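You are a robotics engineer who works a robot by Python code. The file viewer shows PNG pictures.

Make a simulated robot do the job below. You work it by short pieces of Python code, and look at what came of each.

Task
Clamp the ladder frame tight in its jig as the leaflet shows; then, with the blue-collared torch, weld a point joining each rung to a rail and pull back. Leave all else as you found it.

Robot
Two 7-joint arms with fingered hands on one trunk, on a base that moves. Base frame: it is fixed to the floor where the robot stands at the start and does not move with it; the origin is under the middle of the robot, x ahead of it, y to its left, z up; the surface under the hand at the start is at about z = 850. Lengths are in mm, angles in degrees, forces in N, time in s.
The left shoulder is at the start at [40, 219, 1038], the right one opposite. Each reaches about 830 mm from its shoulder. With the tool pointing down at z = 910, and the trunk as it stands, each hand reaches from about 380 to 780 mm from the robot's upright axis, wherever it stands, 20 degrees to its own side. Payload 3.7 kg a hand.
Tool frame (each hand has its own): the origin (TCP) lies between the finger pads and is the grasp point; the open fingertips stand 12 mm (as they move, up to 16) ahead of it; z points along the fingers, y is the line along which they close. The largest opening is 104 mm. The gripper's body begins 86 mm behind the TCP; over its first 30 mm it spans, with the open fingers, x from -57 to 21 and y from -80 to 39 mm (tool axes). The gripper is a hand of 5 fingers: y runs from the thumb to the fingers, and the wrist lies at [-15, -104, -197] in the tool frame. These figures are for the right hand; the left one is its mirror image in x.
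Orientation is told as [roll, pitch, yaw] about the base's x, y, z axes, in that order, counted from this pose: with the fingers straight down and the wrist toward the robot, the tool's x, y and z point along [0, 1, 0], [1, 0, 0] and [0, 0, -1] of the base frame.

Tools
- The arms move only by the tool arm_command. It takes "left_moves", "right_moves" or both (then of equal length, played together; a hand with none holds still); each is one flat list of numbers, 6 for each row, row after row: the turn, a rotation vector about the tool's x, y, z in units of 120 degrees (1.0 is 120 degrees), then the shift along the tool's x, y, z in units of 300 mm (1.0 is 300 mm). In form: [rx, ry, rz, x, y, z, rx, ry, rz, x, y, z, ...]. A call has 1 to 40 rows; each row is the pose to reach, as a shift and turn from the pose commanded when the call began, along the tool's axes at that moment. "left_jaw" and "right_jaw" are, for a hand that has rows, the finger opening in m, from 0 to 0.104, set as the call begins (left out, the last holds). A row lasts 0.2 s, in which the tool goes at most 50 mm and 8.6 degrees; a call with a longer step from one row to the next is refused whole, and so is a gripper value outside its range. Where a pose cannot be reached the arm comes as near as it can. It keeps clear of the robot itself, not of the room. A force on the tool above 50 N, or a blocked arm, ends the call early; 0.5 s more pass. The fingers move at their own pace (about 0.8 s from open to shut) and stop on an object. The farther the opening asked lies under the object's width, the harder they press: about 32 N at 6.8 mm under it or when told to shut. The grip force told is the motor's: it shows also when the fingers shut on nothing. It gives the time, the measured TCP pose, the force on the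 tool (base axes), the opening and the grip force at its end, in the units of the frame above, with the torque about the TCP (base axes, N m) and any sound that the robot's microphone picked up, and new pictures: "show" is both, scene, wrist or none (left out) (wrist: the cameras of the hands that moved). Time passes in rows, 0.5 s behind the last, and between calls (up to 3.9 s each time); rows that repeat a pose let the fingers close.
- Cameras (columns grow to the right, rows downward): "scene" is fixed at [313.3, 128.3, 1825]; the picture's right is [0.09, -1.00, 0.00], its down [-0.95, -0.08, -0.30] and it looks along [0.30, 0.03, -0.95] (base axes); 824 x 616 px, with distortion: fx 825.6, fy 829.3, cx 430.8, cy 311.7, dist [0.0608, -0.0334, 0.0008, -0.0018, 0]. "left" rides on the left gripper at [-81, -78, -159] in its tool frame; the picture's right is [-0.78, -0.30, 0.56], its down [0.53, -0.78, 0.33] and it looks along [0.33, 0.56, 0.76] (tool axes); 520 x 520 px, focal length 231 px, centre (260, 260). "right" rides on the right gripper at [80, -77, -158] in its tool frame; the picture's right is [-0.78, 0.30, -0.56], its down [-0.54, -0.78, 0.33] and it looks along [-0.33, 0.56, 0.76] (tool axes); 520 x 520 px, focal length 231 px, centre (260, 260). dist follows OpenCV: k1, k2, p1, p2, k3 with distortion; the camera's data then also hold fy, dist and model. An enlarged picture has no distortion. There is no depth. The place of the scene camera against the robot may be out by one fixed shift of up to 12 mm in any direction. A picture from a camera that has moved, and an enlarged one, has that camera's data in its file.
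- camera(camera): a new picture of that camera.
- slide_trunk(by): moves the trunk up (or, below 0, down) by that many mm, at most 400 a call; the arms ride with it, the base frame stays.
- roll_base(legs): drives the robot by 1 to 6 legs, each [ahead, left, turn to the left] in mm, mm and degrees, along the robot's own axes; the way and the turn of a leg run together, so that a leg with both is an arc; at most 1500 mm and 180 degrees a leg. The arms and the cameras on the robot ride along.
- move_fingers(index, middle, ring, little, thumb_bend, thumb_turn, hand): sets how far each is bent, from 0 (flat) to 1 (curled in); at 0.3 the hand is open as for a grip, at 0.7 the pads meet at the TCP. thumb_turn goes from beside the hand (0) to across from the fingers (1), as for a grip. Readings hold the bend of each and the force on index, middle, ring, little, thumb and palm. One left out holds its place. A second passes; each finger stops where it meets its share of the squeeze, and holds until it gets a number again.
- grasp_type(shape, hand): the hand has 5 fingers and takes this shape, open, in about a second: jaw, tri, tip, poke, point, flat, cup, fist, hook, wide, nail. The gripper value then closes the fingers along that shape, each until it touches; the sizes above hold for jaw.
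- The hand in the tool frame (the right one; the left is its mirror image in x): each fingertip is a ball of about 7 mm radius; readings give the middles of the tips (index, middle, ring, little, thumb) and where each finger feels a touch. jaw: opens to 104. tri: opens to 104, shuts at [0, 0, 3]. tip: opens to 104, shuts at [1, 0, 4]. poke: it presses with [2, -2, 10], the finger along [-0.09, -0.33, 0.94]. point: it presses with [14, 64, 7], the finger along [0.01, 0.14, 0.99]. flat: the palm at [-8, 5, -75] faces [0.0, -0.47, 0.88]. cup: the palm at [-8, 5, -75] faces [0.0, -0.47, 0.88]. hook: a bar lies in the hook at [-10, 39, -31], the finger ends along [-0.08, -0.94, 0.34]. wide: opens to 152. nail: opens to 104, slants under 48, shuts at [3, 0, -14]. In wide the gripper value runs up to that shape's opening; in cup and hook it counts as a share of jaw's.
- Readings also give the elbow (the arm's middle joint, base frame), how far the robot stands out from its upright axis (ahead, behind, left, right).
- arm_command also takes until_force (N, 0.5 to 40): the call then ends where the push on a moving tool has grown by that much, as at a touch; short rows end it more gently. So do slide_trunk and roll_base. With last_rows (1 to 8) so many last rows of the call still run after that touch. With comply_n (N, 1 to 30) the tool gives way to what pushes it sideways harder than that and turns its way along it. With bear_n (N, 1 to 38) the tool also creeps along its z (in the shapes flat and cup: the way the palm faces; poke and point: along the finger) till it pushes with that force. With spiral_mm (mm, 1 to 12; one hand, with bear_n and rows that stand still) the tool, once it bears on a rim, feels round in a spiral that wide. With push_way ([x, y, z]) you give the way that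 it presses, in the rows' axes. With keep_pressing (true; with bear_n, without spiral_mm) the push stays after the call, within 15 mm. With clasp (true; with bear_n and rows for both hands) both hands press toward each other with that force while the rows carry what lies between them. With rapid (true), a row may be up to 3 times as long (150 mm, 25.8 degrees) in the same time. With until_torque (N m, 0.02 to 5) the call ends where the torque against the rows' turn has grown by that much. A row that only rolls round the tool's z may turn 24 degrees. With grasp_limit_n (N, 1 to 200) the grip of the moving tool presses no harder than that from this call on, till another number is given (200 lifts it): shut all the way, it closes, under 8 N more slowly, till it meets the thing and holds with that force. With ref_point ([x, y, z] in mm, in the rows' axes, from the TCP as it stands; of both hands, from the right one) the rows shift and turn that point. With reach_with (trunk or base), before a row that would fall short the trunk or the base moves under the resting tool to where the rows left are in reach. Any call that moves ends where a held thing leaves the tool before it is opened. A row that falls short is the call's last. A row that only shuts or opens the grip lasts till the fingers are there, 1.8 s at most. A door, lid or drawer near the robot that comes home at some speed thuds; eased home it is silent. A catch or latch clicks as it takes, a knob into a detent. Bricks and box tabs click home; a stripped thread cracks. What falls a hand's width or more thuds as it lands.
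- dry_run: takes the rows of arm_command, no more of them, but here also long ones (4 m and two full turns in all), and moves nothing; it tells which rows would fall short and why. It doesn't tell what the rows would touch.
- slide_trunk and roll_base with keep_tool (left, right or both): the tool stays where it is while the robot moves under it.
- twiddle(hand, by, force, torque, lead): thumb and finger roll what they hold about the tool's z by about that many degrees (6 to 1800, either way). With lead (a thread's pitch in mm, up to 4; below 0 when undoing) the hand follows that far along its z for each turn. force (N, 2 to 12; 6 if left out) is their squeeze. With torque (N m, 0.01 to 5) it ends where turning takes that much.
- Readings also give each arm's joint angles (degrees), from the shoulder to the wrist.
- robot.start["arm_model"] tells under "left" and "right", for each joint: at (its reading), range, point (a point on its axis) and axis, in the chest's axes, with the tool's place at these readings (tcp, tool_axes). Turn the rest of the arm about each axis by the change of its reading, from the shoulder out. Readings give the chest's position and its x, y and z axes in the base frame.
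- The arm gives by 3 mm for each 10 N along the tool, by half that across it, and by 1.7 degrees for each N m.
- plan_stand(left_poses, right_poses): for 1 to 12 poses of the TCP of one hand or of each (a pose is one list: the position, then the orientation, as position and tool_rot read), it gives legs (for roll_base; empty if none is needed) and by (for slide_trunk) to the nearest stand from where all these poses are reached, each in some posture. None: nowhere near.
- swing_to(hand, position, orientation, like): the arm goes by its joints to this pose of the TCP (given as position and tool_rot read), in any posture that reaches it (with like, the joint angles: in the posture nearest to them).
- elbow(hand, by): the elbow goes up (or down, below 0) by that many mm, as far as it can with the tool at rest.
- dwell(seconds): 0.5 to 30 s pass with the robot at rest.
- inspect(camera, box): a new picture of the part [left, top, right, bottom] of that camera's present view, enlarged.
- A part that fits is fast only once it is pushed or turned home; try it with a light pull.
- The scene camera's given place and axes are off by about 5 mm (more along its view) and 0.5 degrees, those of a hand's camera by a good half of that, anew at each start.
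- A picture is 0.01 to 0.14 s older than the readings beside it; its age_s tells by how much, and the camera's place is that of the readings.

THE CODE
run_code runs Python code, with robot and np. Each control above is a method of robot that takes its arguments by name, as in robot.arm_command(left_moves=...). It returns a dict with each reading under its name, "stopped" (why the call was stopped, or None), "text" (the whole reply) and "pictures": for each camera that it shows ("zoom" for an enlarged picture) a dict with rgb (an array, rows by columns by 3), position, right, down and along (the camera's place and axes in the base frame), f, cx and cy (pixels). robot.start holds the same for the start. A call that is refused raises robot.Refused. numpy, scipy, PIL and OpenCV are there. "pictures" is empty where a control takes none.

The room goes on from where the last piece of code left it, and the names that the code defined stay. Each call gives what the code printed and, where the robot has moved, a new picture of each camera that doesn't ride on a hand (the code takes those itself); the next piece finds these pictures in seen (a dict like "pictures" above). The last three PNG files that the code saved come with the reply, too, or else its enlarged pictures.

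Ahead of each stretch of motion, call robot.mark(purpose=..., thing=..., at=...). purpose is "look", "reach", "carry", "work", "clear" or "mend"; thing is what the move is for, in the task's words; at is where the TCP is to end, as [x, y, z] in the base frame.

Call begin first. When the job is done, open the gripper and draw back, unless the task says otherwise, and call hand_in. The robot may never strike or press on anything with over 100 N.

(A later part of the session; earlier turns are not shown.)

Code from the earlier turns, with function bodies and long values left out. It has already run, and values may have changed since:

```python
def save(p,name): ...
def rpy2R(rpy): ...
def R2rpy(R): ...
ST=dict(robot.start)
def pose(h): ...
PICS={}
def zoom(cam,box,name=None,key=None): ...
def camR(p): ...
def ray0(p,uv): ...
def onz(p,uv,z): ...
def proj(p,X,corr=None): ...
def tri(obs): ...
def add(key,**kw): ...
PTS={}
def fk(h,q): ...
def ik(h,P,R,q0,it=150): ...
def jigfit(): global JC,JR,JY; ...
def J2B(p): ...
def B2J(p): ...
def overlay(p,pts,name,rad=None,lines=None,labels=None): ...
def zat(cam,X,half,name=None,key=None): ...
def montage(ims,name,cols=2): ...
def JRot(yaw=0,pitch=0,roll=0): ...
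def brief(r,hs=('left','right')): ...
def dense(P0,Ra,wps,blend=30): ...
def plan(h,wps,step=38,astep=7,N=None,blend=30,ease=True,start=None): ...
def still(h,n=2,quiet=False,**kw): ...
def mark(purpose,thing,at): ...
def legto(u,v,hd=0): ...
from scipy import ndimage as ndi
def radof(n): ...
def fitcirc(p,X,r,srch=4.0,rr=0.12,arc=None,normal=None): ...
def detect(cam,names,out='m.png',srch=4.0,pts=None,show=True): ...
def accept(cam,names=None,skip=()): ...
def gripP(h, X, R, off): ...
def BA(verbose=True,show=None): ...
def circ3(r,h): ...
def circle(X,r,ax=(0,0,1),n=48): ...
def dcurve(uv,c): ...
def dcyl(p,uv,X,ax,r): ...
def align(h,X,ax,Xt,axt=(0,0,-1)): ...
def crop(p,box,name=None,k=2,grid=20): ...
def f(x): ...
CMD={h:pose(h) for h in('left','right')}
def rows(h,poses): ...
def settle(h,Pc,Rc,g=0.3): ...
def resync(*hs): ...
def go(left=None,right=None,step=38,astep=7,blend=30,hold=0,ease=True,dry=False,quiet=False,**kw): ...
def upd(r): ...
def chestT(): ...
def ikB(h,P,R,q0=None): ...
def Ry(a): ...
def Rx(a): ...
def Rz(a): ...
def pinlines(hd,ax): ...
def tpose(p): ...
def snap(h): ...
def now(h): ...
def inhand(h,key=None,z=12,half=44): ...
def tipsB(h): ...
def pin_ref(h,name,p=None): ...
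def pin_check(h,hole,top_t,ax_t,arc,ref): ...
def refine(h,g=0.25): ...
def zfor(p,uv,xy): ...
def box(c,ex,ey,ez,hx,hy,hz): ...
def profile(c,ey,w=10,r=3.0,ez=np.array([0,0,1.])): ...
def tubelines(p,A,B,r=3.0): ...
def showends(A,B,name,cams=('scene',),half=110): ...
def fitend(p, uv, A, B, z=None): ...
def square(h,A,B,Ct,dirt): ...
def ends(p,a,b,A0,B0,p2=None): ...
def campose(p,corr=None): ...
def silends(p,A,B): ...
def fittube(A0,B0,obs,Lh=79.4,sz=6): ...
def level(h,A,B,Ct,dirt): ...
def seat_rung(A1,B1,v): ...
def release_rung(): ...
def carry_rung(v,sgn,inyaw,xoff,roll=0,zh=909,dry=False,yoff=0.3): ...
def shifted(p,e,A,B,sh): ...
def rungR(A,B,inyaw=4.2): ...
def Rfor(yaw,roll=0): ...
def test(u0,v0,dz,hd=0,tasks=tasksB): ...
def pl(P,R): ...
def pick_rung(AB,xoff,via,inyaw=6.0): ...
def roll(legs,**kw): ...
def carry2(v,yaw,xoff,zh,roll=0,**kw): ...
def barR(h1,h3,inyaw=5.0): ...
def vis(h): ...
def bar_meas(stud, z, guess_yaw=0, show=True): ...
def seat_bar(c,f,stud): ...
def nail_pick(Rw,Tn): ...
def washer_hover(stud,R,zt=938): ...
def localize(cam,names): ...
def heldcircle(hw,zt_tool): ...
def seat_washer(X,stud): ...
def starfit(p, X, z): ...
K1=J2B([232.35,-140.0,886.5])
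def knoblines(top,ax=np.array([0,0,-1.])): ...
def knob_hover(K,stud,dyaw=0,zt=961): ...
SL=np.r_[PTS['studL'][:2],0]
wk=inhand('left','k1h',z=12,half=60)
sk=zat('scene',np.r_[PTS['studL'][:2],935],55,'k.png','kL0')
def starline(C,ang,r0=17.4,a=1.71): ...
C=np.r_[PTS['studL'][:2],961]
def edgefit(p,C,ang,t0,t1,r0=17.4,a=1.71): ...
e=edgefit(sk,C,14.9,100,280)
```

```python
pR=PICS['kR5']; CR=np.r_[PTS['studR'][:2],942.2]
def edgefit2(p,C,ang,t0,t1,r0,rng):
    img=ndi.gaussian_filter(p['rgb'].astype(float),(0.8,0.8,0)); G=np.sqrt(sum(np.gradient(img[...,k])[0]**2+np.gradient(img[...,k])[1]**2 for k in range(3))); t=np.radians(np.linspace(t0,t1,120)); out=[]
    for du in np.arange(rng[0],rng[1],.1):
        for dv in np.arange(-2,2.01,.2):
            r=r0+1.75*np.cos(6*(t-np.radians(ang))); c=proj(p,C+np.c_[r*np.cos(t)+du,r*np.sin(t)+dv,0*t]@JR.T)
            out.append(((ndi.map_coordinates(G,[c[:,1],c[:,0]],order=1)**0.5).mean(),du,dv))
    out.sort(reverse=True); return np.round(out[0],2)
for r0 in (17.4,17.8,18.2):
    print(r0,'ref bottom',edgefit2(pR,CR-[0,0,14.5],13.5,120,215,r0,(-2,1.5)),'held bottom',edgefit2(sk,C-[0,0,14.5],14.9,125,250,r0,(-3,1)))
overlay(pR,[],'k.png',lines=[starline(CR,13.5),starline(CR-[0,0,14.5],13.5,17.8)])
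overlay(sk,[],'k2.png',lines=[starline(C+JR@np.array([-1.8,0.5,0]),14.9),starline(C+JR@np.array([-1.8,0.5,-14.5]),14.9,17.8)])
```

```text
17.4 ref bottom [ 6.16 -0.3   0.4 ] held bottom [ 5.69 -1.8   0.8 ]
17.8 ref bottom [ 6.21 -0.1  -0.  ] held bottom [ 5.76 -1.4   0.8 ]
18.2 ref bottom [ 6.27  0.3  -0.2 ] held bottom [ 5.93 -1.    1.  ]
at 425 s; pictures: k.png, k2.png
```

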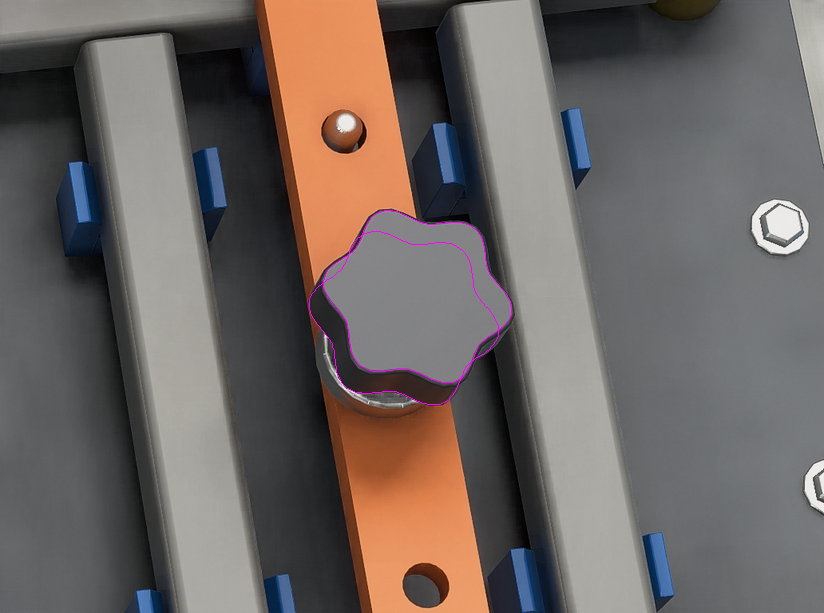

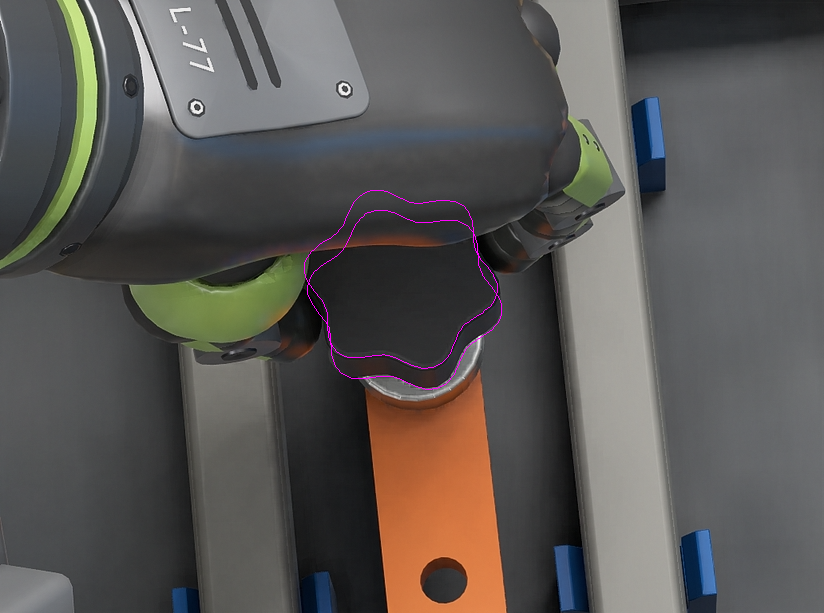

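```python
Pc,Rc=CMD['left']; d=JR@np.array([1.2,-0.7,0])
mark('carry','knob',Pc+d-[0,0,12])
r=go(left=[(Pc+d-[0,0,2.5],Rc,1),(Pc+d-[0,0,15],Rc)],step=2.0,ease=False,until_force=4); print(ST['left_touch'])
wk=inhand('left','k1i',z=8,half=60); save(wk,'w.png')
for z in (951,949,947): c=starfit(wk,SL,z)
sk=zat('scene',np.r_[PTS['studL'][:2],935],55,'k.png','kL1')
```

```text
t 427.5 stopped: None
  left J [  0.34 119.86 943.7 ] rot [ -0.2   -1.6  -75.13] F [1.36 0.63 2.4 ] T [-0.06 -0.03  0.02] gap 31.4 grip 7.3 ff [4.8, 0.0, 0.0, 0.1, 5.1, 0.0] q [105.  96. -78. 125. 120. -77. -22.]
  > left joints allow a turn about the tool's z of: [170.0, -50.0]
[[-1.0, 18.7, 3.9], None, None, None, [-0.5, -20.1, 3.3]]
star [ -3.03 121.38 951.  ] lobe dir 14.6 r [17.55  1.69]
star [ -1.74 120.65 949.  ] lobe dir 14.6 r [17.79  1.71]
star [ -0.45 119.93 947.  ] lobe dir 14.6 r [18.03  1.74]
at 427 s; pictures: scene, w.png, k.png
```

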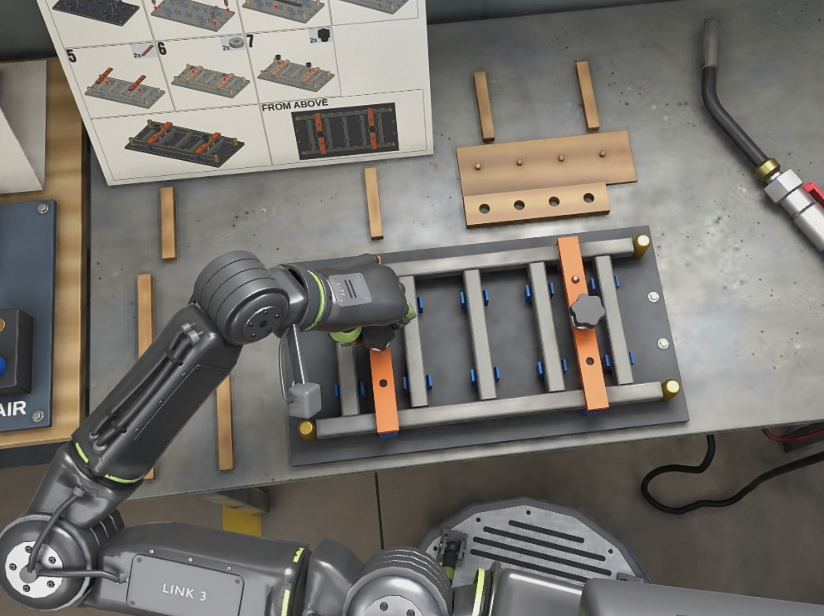

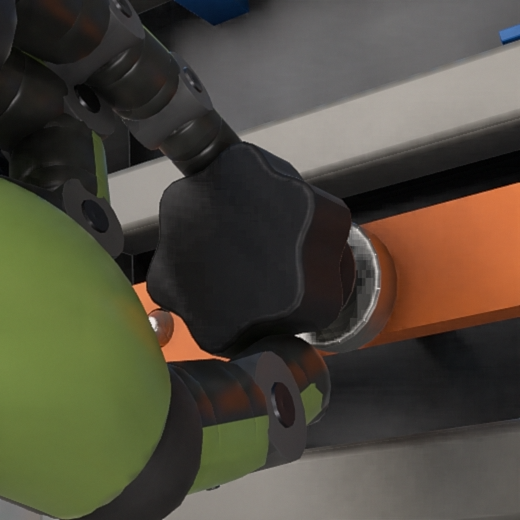

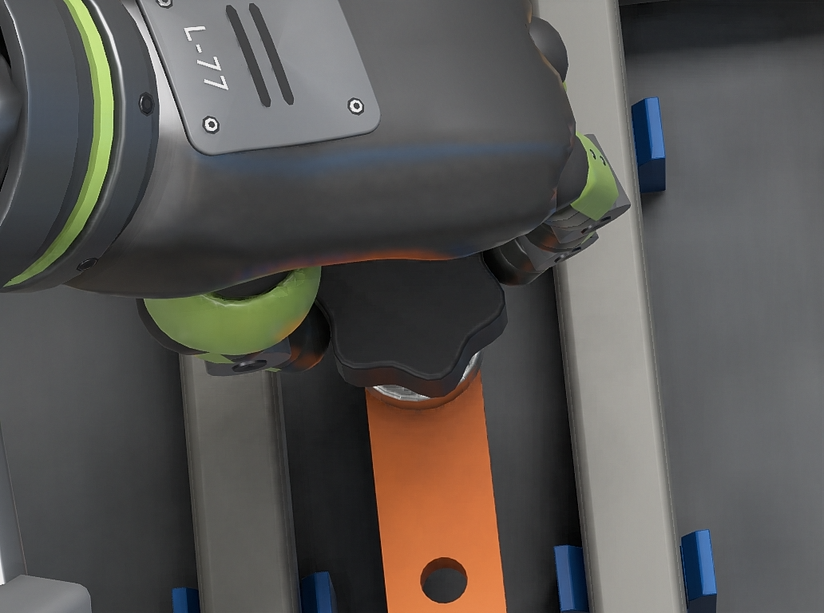

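```python
mark('work','knob',np.r_[PTS['studL'][:2],938.5])
r=upd(robot.twiddle(hand='left',by=1000,force=8,torque=0.15,lead=2.5)); brief(r,['left'])
resync('left')
wk=inhand('left','k1j',z=5,half=60); save(wk,'w.png')
for z in (944,942,940): c=starfit(wk,SL,z)
sk=zat('scene',np.r_[PTS['studL'][:2],935],55,'k.png','kL2')
```

```text
t 482.9 stopped: None
  left J [  1.47 120.85 936.3 ] rot [ -0.3   -1.6  -75.13] F [-0.51  0.    0.  ] T [ 0.04 -0.03 -0.02] gap 41.9 grip 0.1 ff [0.0, 0.1, 0.1, 0.0, 0.0, 0.0] q [104.  97. -79. 126. 119. -76. -23.]
  > fingers rolled: 999.0
  > strokes: 28
star [ -0.42 119.41 944.  ] lobe dir 51.0 r [17.77  1.71]
star [  0.88 118.68 942.  ] lobe dir 51.0 r [18.01  1.73]
star [  2.17 117.93 940.  ] lobe dir 51.1 r [18.25  1.74]
at 483 s; pictures: scene, w.png, k.png
```

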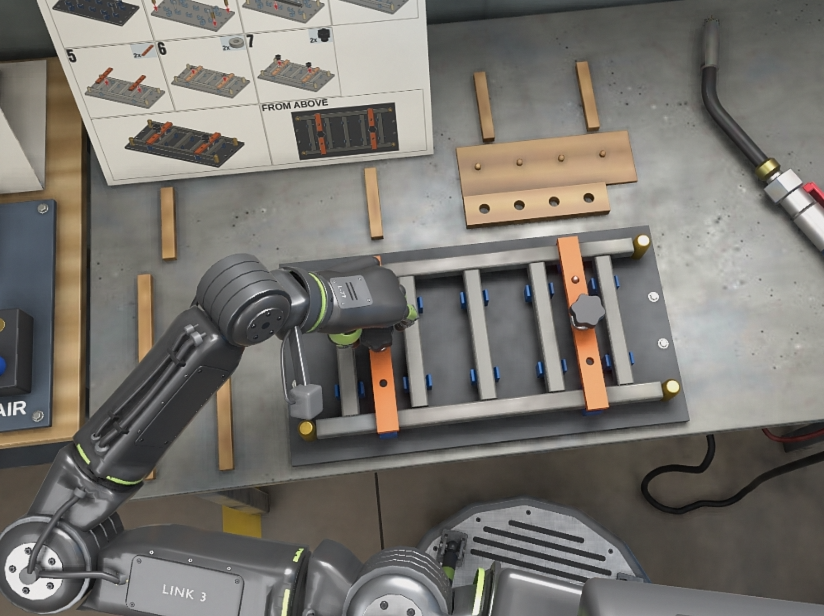

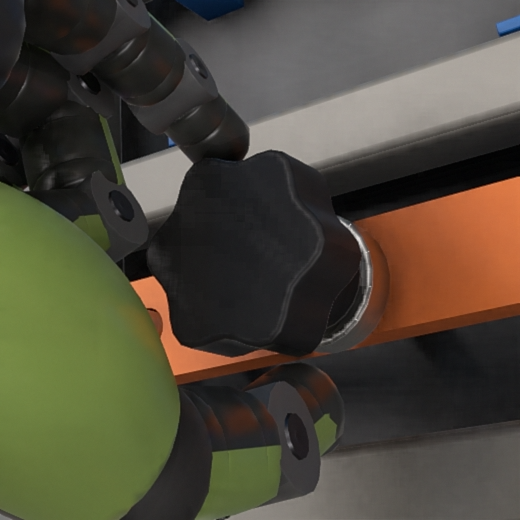

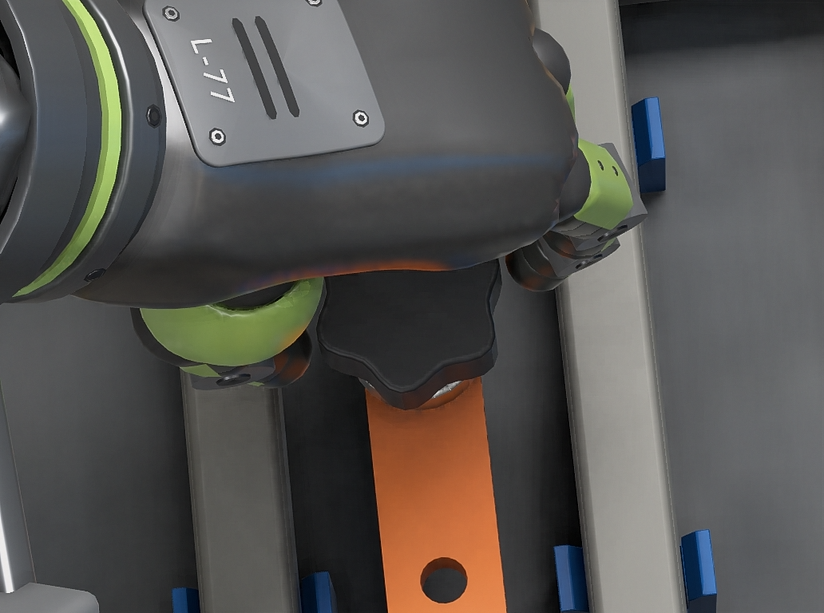

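```python
print(edgefit(sk,np.r_[PTS['studL'][:2],942.2],51,100,280)[0])
r=upd(robot.grasp_type(shape='tri',hand='left')); print(ST['left_fingertips'])
yaw=-75.1
def kpose(yaw,S,offx=2.0): 
    R=JRot(yaw,-1.2); return gripP('left',np.r_[S[:2],934.8],R,[offx,-0.5,3.4]),R
r=go(left=[kpose(yaw,SL)],hold=5,left_jaw=0.029,grasp_limit_n=40); print(ST['left_touch'],ST['left_fingertips'])
wk=inhand('left',None,z=5,half=60); save(wk,'w.png'); c=starfit(wk,SL,942.2)
```

```text
(np.float64(2.519144396807214), np.float64(-4.0), np.float64(-0.799999999999998))
[[-8.1, 55.3, 3.9], [9.2, 24.9, -1.1], [25.1, -6.8, -55.4], [35.9, -7.6, -62.1], [0.0, -57.3, 1.6]]
t 485.6 stopped: None
  left J [ -1.61 120.27 936.3 ] rot [  0.4   -1.1  -75.13] F [-0.54  3.28 -0.3 ] T [ 0.05  0.01 -0.03] gap 29.5 grip 17.3 ff [11.1, 9.9, 0.1, 0.0, 25.0, 0.0] q [104.  97. -79. 127. 119. -76. -22.]
  > left joints allow a turn about the tool's z of: [170.0, -50.0]
[[-6.2, 16.2, 4.4], [8.4, 16.5, 3.3], None, None, [0.9, -18.6, 2.9]] [[-7.8, 19.4, 3.4], [8.3, 21.2, 2.5], [25.1, -6.2, -59.0], [36.0, -8.3, -65.4], [1.2, -23.6, 3.5]]
star [ -0.15 119.89 942.2 ] lobe dir 25.2 r [17.9   1.82]
at 486 s; pictures: scene, w.png
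```

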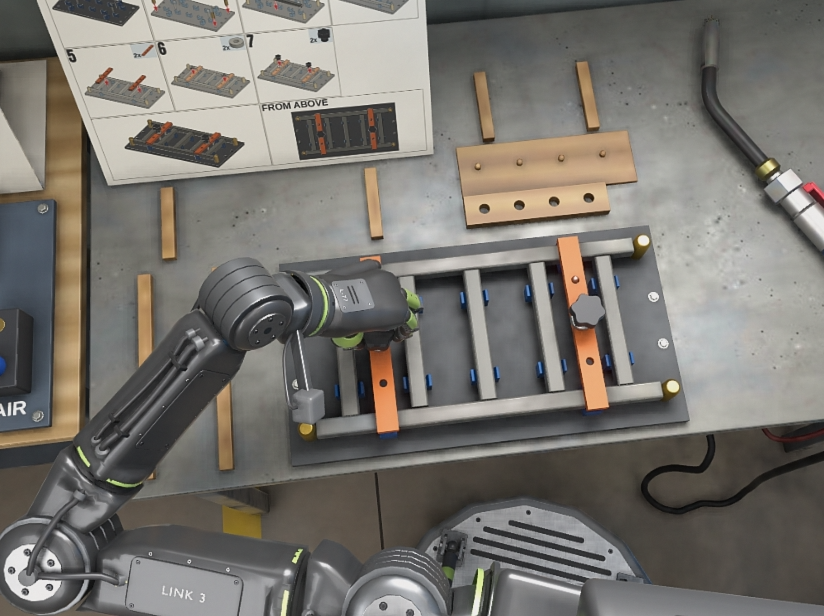

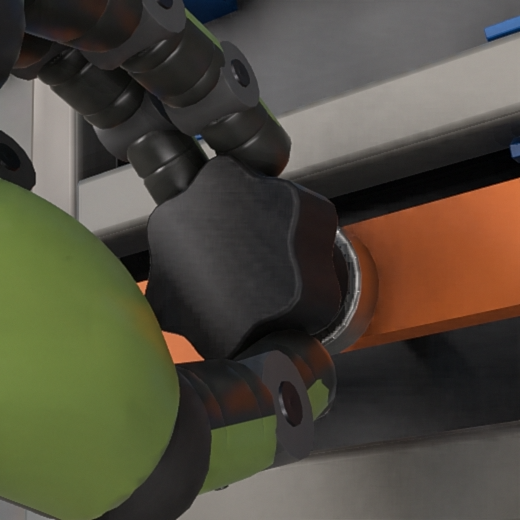

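```python
def kturn(S,y0,y1,astep=3,**kw):
    ys=np.linspace(y0,y1,int(abs(y1-y0)/astep)+1)[1:]
    ps=[kpose(y,S) for y in ys]
    if kw.pop('dry',False): print(robot.dry_run(left_moves=rows('left',ps))['text'][:300]); return
    r=upd(robot.arm_command(left_moves=rows('left',ps),**kw)); brief(r,['left'])
    P,Rt=pose('left'); y=ST['left_tool_rot'][2]-JY
    if y>90: y-=360
    if r['stopped']: CMD['left']=kpose(y,S)
    else: CMD['left']=ps[-1]; y=y1
    wk=inhand('left',None,z=5,half=60); save(wk,'w.png'); c=starfit(wk,S,942.2)
    return y
kturn(SL,-75.1,-165,dry=True)
yaw=kturn(SL,-75.1,-135,until_torque=0.2)
```

```text
every row is in reach
left fingertips at the last pose, as now bent (base frame): [[534.0, 201.0, 934.0], [540.0, 185.0, 935.0], [573.0, 184.0, 996.0], [579.0, 174.0, 1002.0], [576.0, 212.0, 934.0]]
t 491.1 stopped: None
  left J [ -2.38 120.02 938.4 ] rot [   0.2    -1.2  -134.43] F [-1.4   3.05 -0.3 ] T [0.02 0.01 0.1 ] gap 29.9 grip 8.3 ff [3.3, 1.7, 0.0, 0.1, 7.6, 0.0] q [ 103.   80.  -85.  108.  137. -100.  -76.]
  > left joints allow a turn about the tool's z of: [110.0, -110.0]
star [ -0.8  119.55 942.2 ] lobe dir 47.0 r [17.8   1.68]
at 491 s; pictures: scene, w.png
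```

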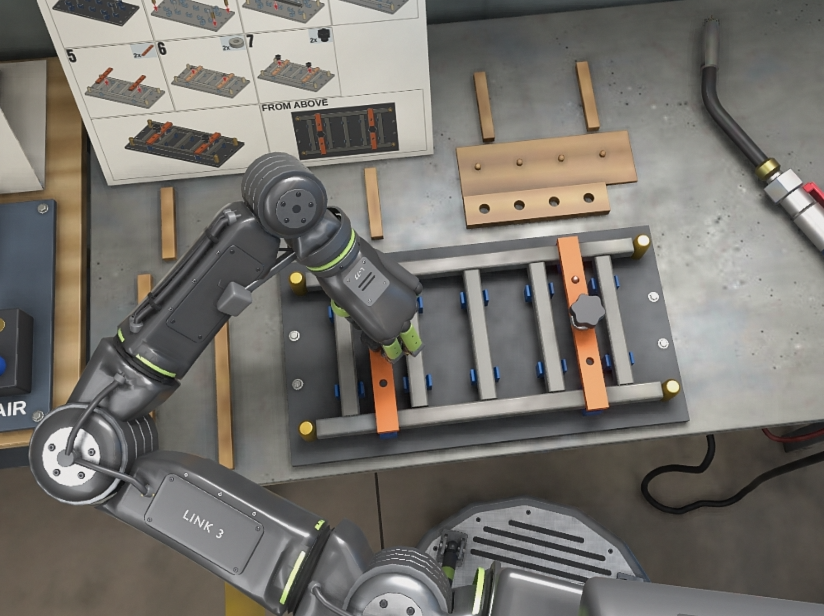

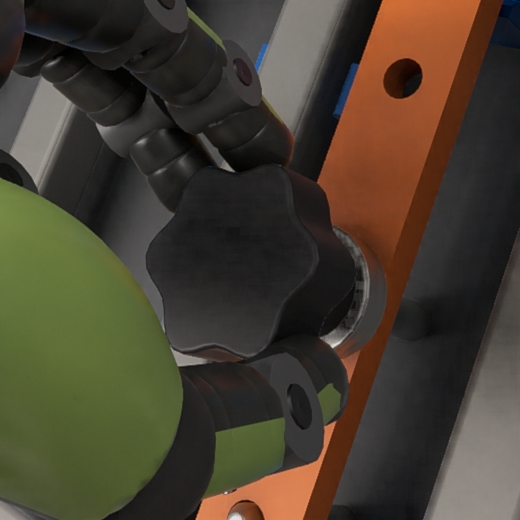

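```python
r=still('left',3,left_jaw=0.018); print(ST['left_touch'])
wk=inhand('left',None,z=5,half=60); c=starfit(wk,SL,942.2)
yaw=kturn(SL,yaw,-155,astep=2,until_torque=0.5); print(yaw,ST['left_touch'])
```

```text
t 492.4 stopped: None
  left J [ -2.26 120.61 937.3 ] rot [   0.2    -1.2  -134.43] F [-2.47  4.81  0.2 ] T [0.03 0.04 0.09] gap 24.2 grip 29.3 ff [14.5, 13.6, 0.0, 0.0, 29.5, 0.0] q [ 103.   79.  -85.  108.  137. -100.  -76.]
  > left joints allow a turn about the tool's z of: [110.0, -110.0]
[[-7.8, 14.6, 4.4], [7.0, 15.9, 3.4], None, None, [-0.6, -18.8, 2.9]]
star [ -0.47 119.73 942.2 ] lobe dir 45.4 r [17.97  1.7 ]
t 494.9 stopped: None
  left J [ -2.43 121.26 937.4 ] rot [   0.     -1.2  -154.63] F [-1.23  4.86  1.8 ] T [0.01 0.04 0.25] gap 23.4 grip 27.0 ff [12.4, 12.9, 0.0, 0.0, 28.0, 0.0] q [ 106.   73.  -89.  104.  138. -109.  -90.]
  > left joints allow a turn about the tool's z of: [90.0, -130.0]
star [ -1.85 120.13 942.2 ] lobe dir 28.0 r [17.8   1.76]
-155 [[-6.9, 16.2, 4.2], [6.6, 15.5, 2.6], None, None, [-0.3, -18.4, 3.0]]
at 495 s; pictures: scene, w.png
```

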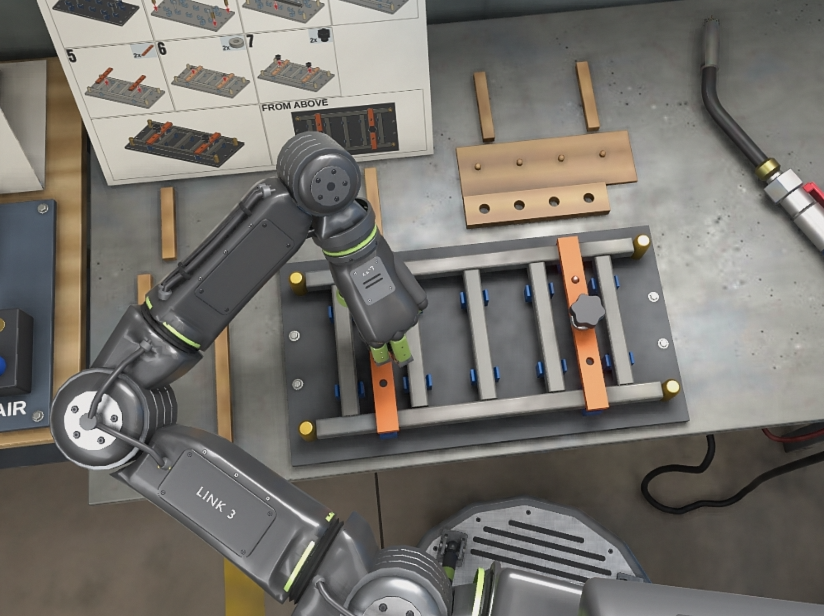

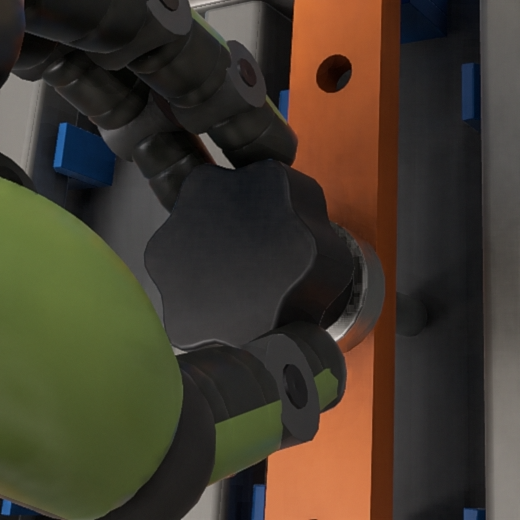

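```python
kturn(SL,yaw,-215,dry=True)
yaw=kturn(SL,yaw,-183,astep=2,until_torque=0.35); print(yaw,ST['left_touch'])
```

```text
every row is in reach
left fingertips at the last pose, as now bent (base frame): [[542.0, 218.0, 934.0], [534.0, 202.0, 935.0], [552.0, 177.0, 1002.0], [548.0, 166.0, 1008.0], [579.0, 195.0, 934.0]]
t 498.6 stopped: None
  left J [ -0.05 121.88 937.3 ] rot [  -0.3    -1.   -181.83] F [-0.98  6.54  0.4 ] T [0.02 0.08 0.45] gap 23.5 grip 27.6 ff [13.3, 18.4, 0.1, 0.0, 30.4, 0.0] q [ 122.   64. -110.  103.  139. -115. -115.]
  > left joints allow a turn about the tool's z of: [60.0, -160.0]
star [ -0.74 122.35 942.2 ] lobe dir 5.7 r [17.8   1.76]
-183 [[-8.1, 14.6, 4.1], [7.9, 17.0, 4.2], None, None, [-1.6, -18.8, 3.4]]
at 499 s; pictures: scene, w.png
```

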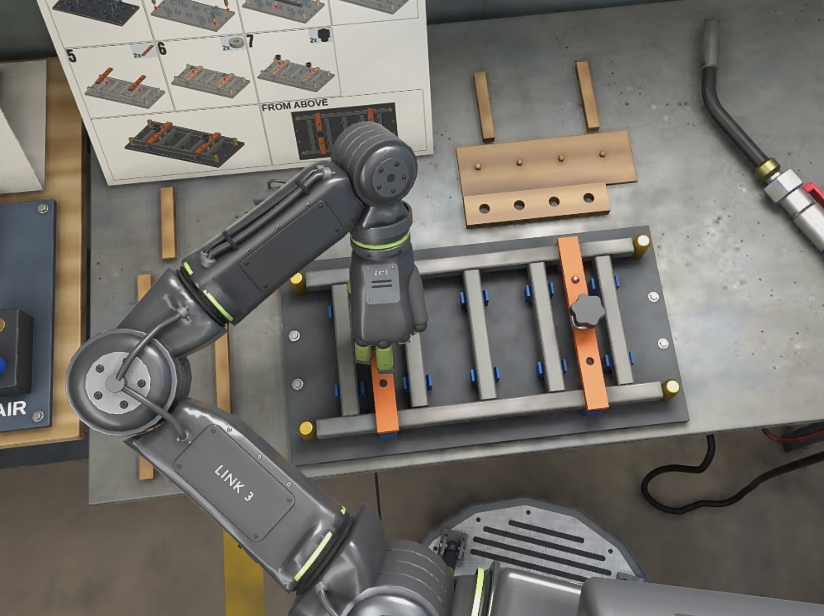

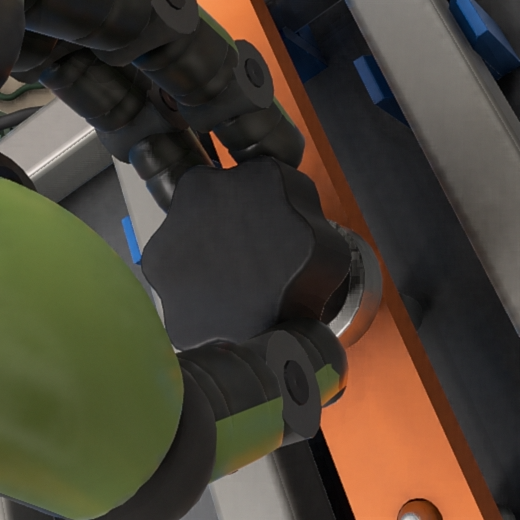

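```python
yaw=kturn(SL,yaw,-213,astep=2,until_torque=0.35); print(yaw,ST['left_touch'],ST['left_elbow'])
```

```text
t 502.8 stopped: None
  left J [ -1.33 119.19 937.6 ] rot [  0.1   -1.2  148.47] F [-3.66  0.56  1.9 ] T [-0.04 -0.04  0.71] gap 24.1 grip 29.2 ff [18.4, 23.0, 0.0, 0.0, 29.4, 0.0] q [ 136.   53. -130.  107.  136. -115. -145.]
  > left joints allow a turn about the tool's z of: [30.0, -190.0]
star [  0.94 122.16 942.2 ] lobe dir 50.8 r [17.7   1.72]
-213 [[-7.8, 17.2, 3.2], [5.8, 16.9, 3.4], None, None, [-1.5, -18.4, 3.4]] [456.6, 368.9, 1165.5]
at 503 s; pictures: scene, w.png
```

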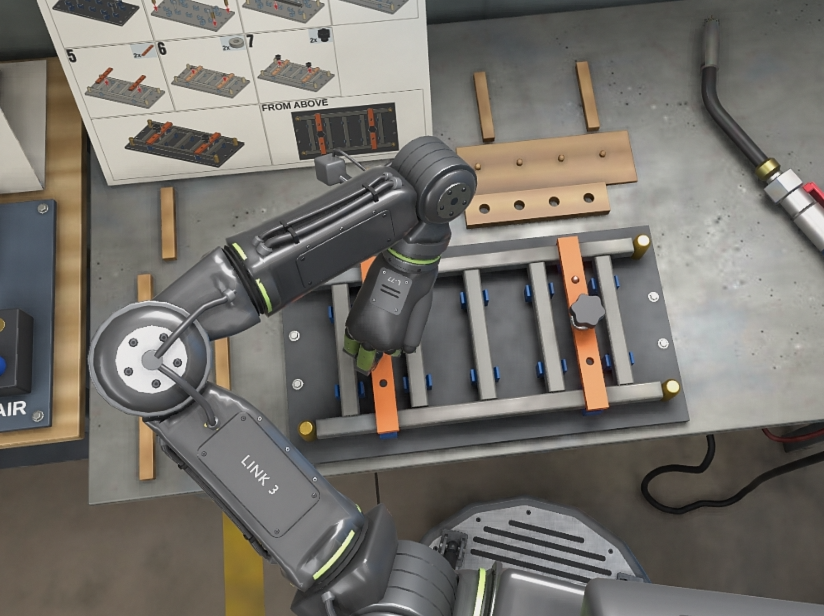

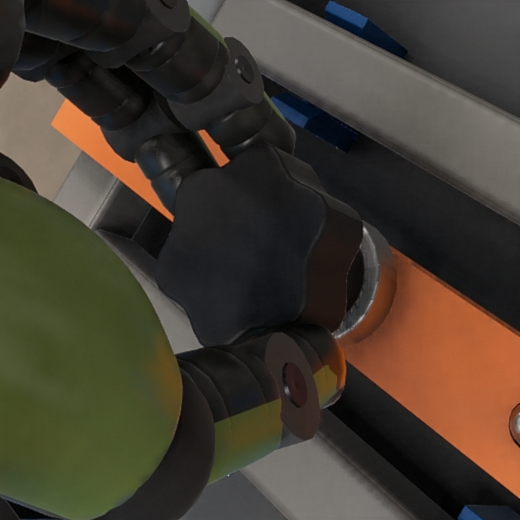

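```python
pr=snap('right'); PICS['R_t0']=pr; save(pr,'r.png')
st1=zoom('scene',[664,0,824,120],'t1.png','S_t1'); st2=zoom('scene',[684,140,824,270],'t2.png','S_t2')
print(B2J(pr['position']),JR.T@np.array(pr['along']))
```

```text
[-156.21 -496.44 1182.9 ] [ 0.49 -0.31 -0.82]
at 503 s; pictures: r.png, t1.png, t2.png
```

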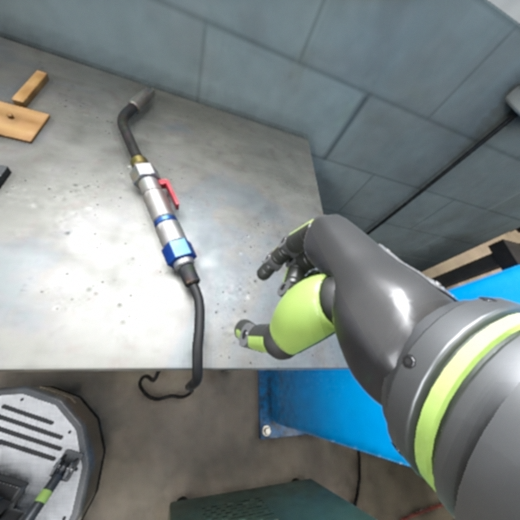

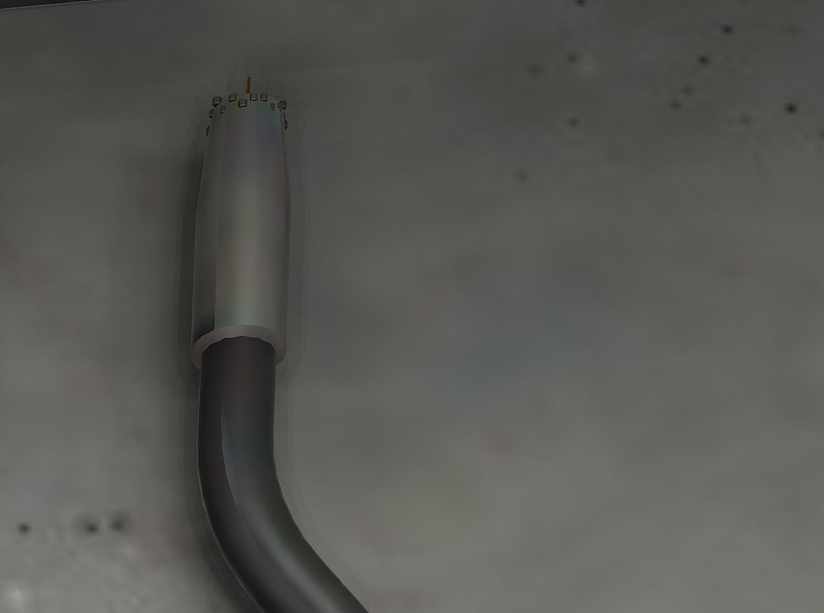

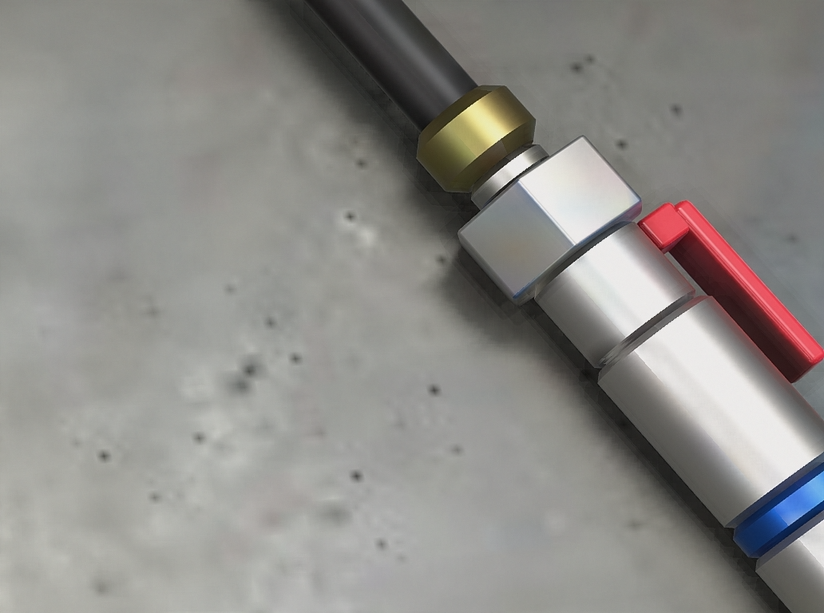

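```python
a=zoom('right',[105,150,245,290],'a.png','R_t1'); b=zoom('right',[90,75,190,175],'b.png','R_t2'); c=zoom('right',[100,280,280,460],'c.png','R_t3')
```

```text
at 503 s; pictures: a.png, b.png, c.png
```

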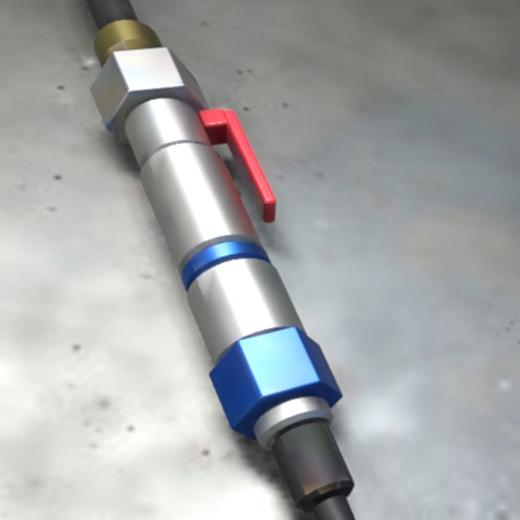

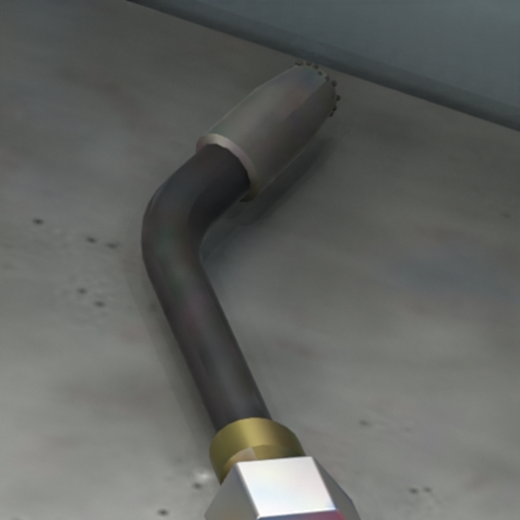

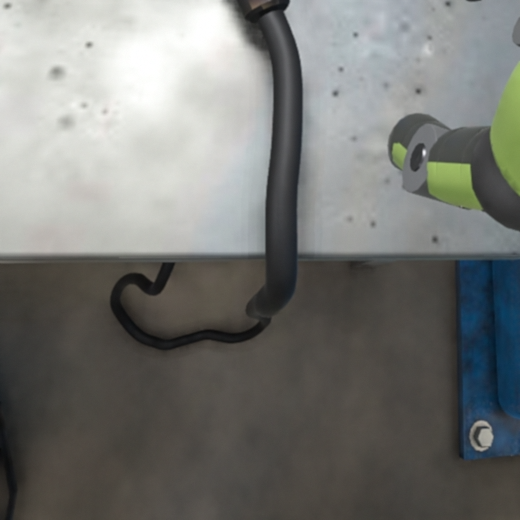

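```python
crop(PICS['S_t2'],[400,60,824,420],'a.png',2); crop(PICS['R_t1'],[70,0,330,260],'b.png',3); crop(PICS['R_t1'],[160,220,420,520],'c.png',3)
```

```text
at 503 s; pictures: a.png, b.png, c.png
```

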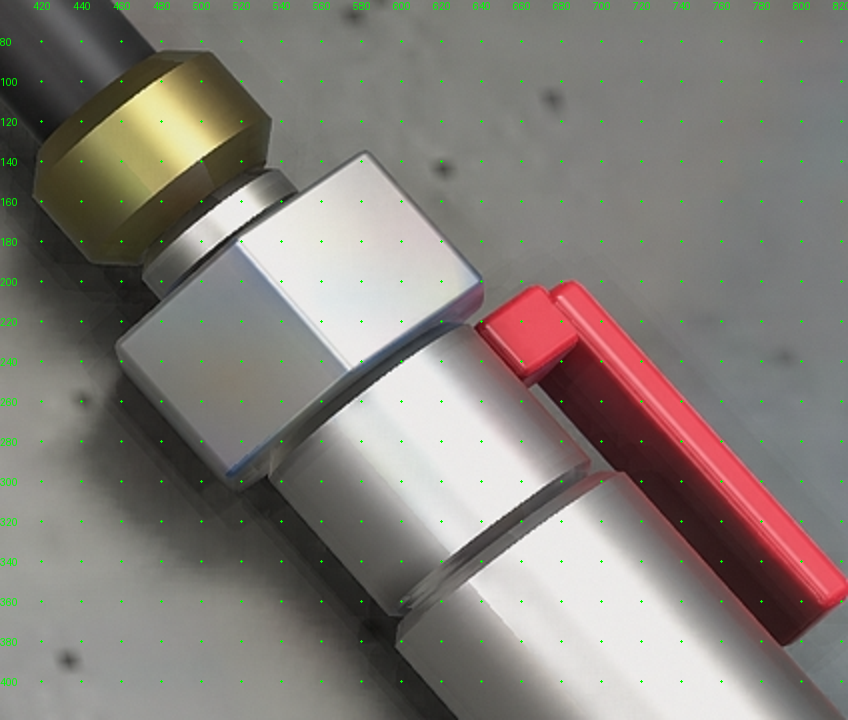

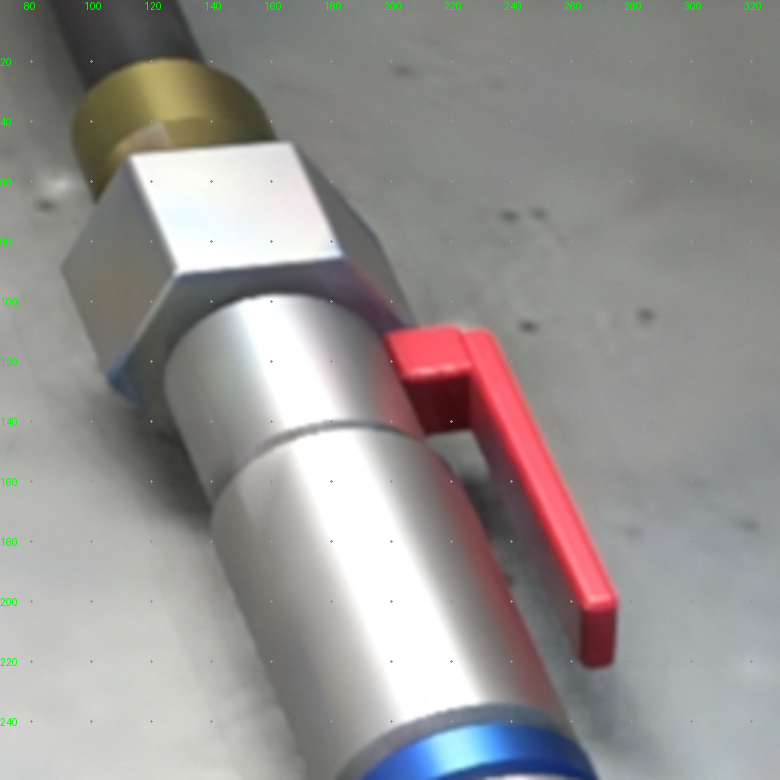

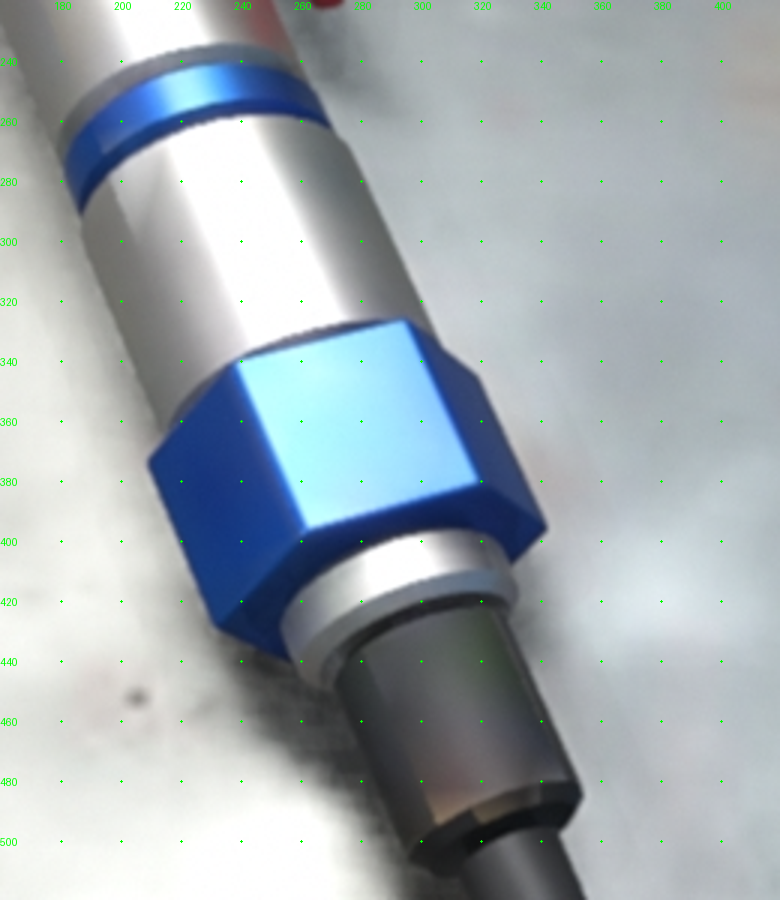

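```python
S2,R1,S1,R2=PICS['S_t2'],PICS['R_t1'],PICS['S_t1'],PICS['R_t2']
obs={'hexFL':[(S2,(518,181)),(R1,(113,51))],'hexFR':[(S2,(582,136)),(R1,(167,47))],'hexBL':[(S2,(575,244)),(R1,(128,91))],'hexBR':[(S2,(639,198)),(R1,(184,85))],
'hexFLm':[(S2,(458,234)),(R1,(90,89))],'hexBLm':[(S2,(514,297)),(R1,(105,125))],
'levF':[(S2,(686,200)),(R1,(233,110))],'levBo':[(S2,(824,352)),(R1,(275,198))],'levBi':[(S2,(812,363)),(R1,(263,200))],'levBb':[(S2,(792,381)),(R1,(263,221))],
'blk':[(S2,(662,248)),(R1,(204,125))]}
TP={}
for k,o in obs.items():
    X,e=tri(o); TP[k]=X; print(k,B2J(X),e)
zt=np.mean([TP[k][2] for k in('hexFL','hexFR','hexBL','hexBR')])
for k,uv in {'bFL':(238,341),'bFR':(294,326),'bBL':(261,396),'bBR':(319,380)}.items():
    TP[k]=onz(R1,uv,zt); print(k,B2J(TP[k]))
crop(S1,[160,50,400,420],'a.png',2.5); crop(R2,[130,40,370,290],'b.png',3)
```

```text
hexFL [ 157.8  -395.43  889.55] [0.56, 0.56]
hexFR [ 168.5  -415.23  889.64] [0.93, 0.93]
hexBL [ 137.74 -405.79  889.19] [1.19, 1.19]
hexBR [ 148.97 -425.94  889.05] [1.27, 1.27]
hexFLm [ 152.41 -385.49  870.1 ] [0.92, 0.92]
hexBLm [ 132.39 -395.84  870.95] [0.75, 0.75]
levF [ 152.62 -445.46  876.87] [0.91, 0.91]
levBo [ 104.83 -470.29  878.1 ] [0.74, 0.74]
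levBi [ 101.69 -465.72  878.99] [0.8, 0.8]
levBb [ 101.66 -466.44  865.69] [1.4, 1.4]
blk [ 139.31 -435.31  877.21] [0.95, 0.95]
bFL [  21.15 -467.36  889.36]
bFR [  31.95 -486.55  889.36]
bBL [  -1.18 -478.93  889.36]
bBR [   9.21 -498.74  889.36]
at 503 s; pictures: a.png, b.png
```

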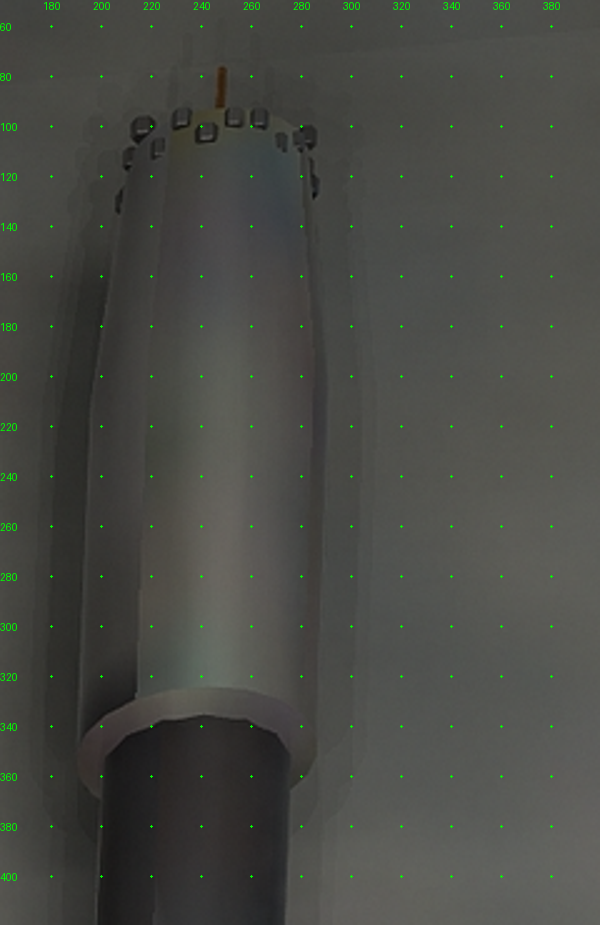

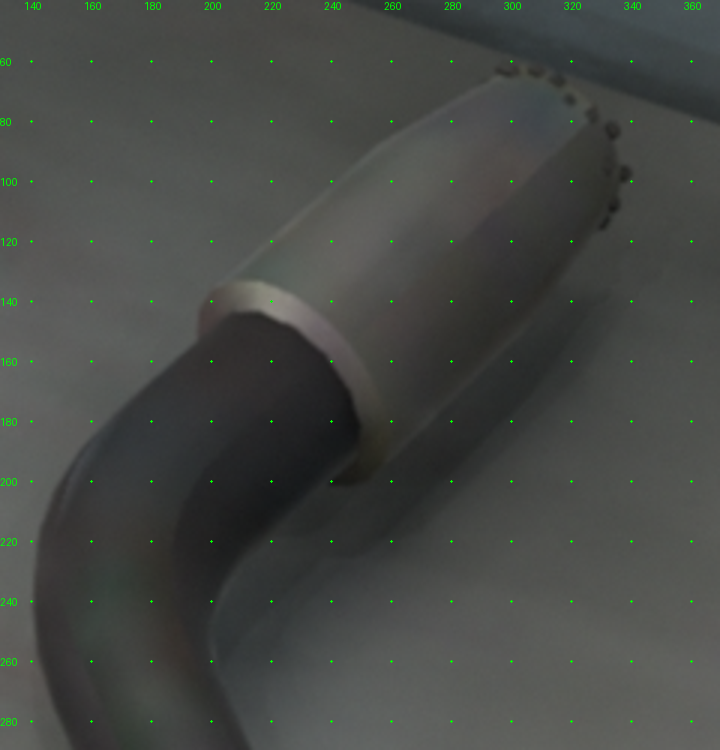

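```python
HF=np.mean([TP[k] for k in('hexFL','hexFR','hexBL','hexBR')],0); HB=np.mean([TP[k] for k in('bFL','bFR','bBL','bBR')],0); HF[2]=HB[2]=869.5
ta=(HF-HB)/np.linalg.norm(HF-HB); tw=np.array([0,0,1.]); ts=np.cross(ta,tw)   # ts: to the right = trigger side
TR0=np.c_[ta,ts,np.cross(ta,ts)]; TO0=HF.copy()   # torch frame: a forward, s trigger side, third = down when lying
def B2T(X): return np.round(TR0.T@(np.array(X)-TO0),1)
for k in TP: print(k,B2T(TP[k]))
Nb,e=tri([(S1,(238.5,356)),(R2,(227,167))]); print('nozzle back',B2J(Nb),B2T(Nb),e)
Nf,e=tri([(S1,(247,122)),(R2,(312,91))]); print('nozzle front',B2J(Nf),B2T(Nf),e)
for z in (869.5,Nf[2]):
    W=onz(S1,(248.3,76.5),z); print('wire',B2J(W),B2T(W),'nb',B2T(onz(S1,(238.5,356),z)),'nf',B2T(onz(S1,(247,122),z)))
for nm,uv in dict(ringF=(226,238),ringB=(240,258),groove=(185,141),relief_end=(335,481)).items():
    print(nm,B2T(onz(R1,uv,869.5+ (17.5 if nm!='relief_end' else 11))))
```

```text
hexFL [ 11.1 -11.3 -20.1]
hexFR [ 11.4  11.2 -20.1]
hexBL [-11.5 -11.5 -19.7]
hexBR [-10.9  11.6 -19.6]
hexFLm [ 10.9 -22.6  -0.6]
hexBLm [-11.6 -22.8  -1.5]
levF [-16.7  30.6  -7.4]
levBo [-70.6  30.4  -8.6]
levBi [-71.3  24.9  -9.5]
levBb [-71.6  25.5   3.8]
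blk [-23.8  15.4  -7.7]
bFL [-143.4  -11.   -19.9]
bFR [-142.7   11.   -19.9]
bBL [-168.5  -11.2  -19.9]
bBR [-168.5   11.2  -19.9]
nozzle back [ 330.95 -353.68  870.39] [183.8  32.1  -0.9] [0.72, 0.72]
nozzle front [ 400.88 -370.95  869.42] [237.7  79.8   0.1] [1.58, 1.58]
wire [ 416.25 -375.76  869.5 ] [249.1  91.2   0. ] nb [184.4  33.6   0. ] nf [238.3  81.7   0. ]
wire [ 416.31 -375.8   869.42] [249.2  91.3   0.1] nb [184.4  33.6   0.1] nf [238.4  81.8   0.1]
ringF [-94.    1.  -17.5]
ringB [-104.8    2.9  -17.5]
groove [-41.3   1.6 -17.5]
relief_end [-206.8    3.5  -11. ]
at 503 s; pictures: none, as the robot has not moved
```

```python
SR=np.r_[PTS['studR'][:2],0]
Pc,Rc=CMD['left']; Tg,Rg=kpose(-70,SR,offx=0.5)
Pm,Rm=kpose(-140,(SL+SR)/2)
W=[(Pc+[0,0,45],Rc,20),(Pm+[0,0,60],Rm,40),(Tg+[0,0,40],Rg,15),(Tg,Rg)]
go(left=W,step=30,astep=8,dry=True)
mark('reach','knob',Tg)
r=go(left=W,step=30,astep=8,left_jaw=0.056); print(ST['left_fingertips'])
wk=inhand('left',None,z=5,half=60); save(wk,'w.png'); c=starfit(wk,SR,942.2)
sk=zat('scene',np.r_[PTS['studL'][:2],935],55,'k.png','kL5')
```

```text
23 rows; every row is in reach
left fingertips at the last pose, as now bent (base frame): [[609.0, -57.0, 933.0], [623.0, -48.0, 933.0], [623.0, -16.0, 1002.0], [633.0, -10.0, 1008.0], [592.0, -16.0, 933.0]]
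t 507.9 stopped: None
  left J [   0.04 -124.06  937.  ] rot [  0.2   -1.2  -69.83] F [-0.81 -0.44 -0.6 ] T [ 0.    0.02 -0.02] gap 56.1 grip 0.0 ff [0.1, 0.0, 0.0, 0.0, 0.0, 0.0] q [ 140.   45. -125.  125.  104.  -39.   24.]
  > left joints allow a turn about the tool's z of: [190.0, -180.0]
[[-8.7, 34.5, 4.4], [7.3, 35.4, 4.1], [24.2, -6.9, -56.0], [36.0, -7.8, -62.7], [-0.3, -36.0, 3.4]]
star [   0.73 -119.86  942.2 ] lobe dir 13.0 r [18.03  1.72]
at 508 s; pictures: scene, w.png, k.png
```

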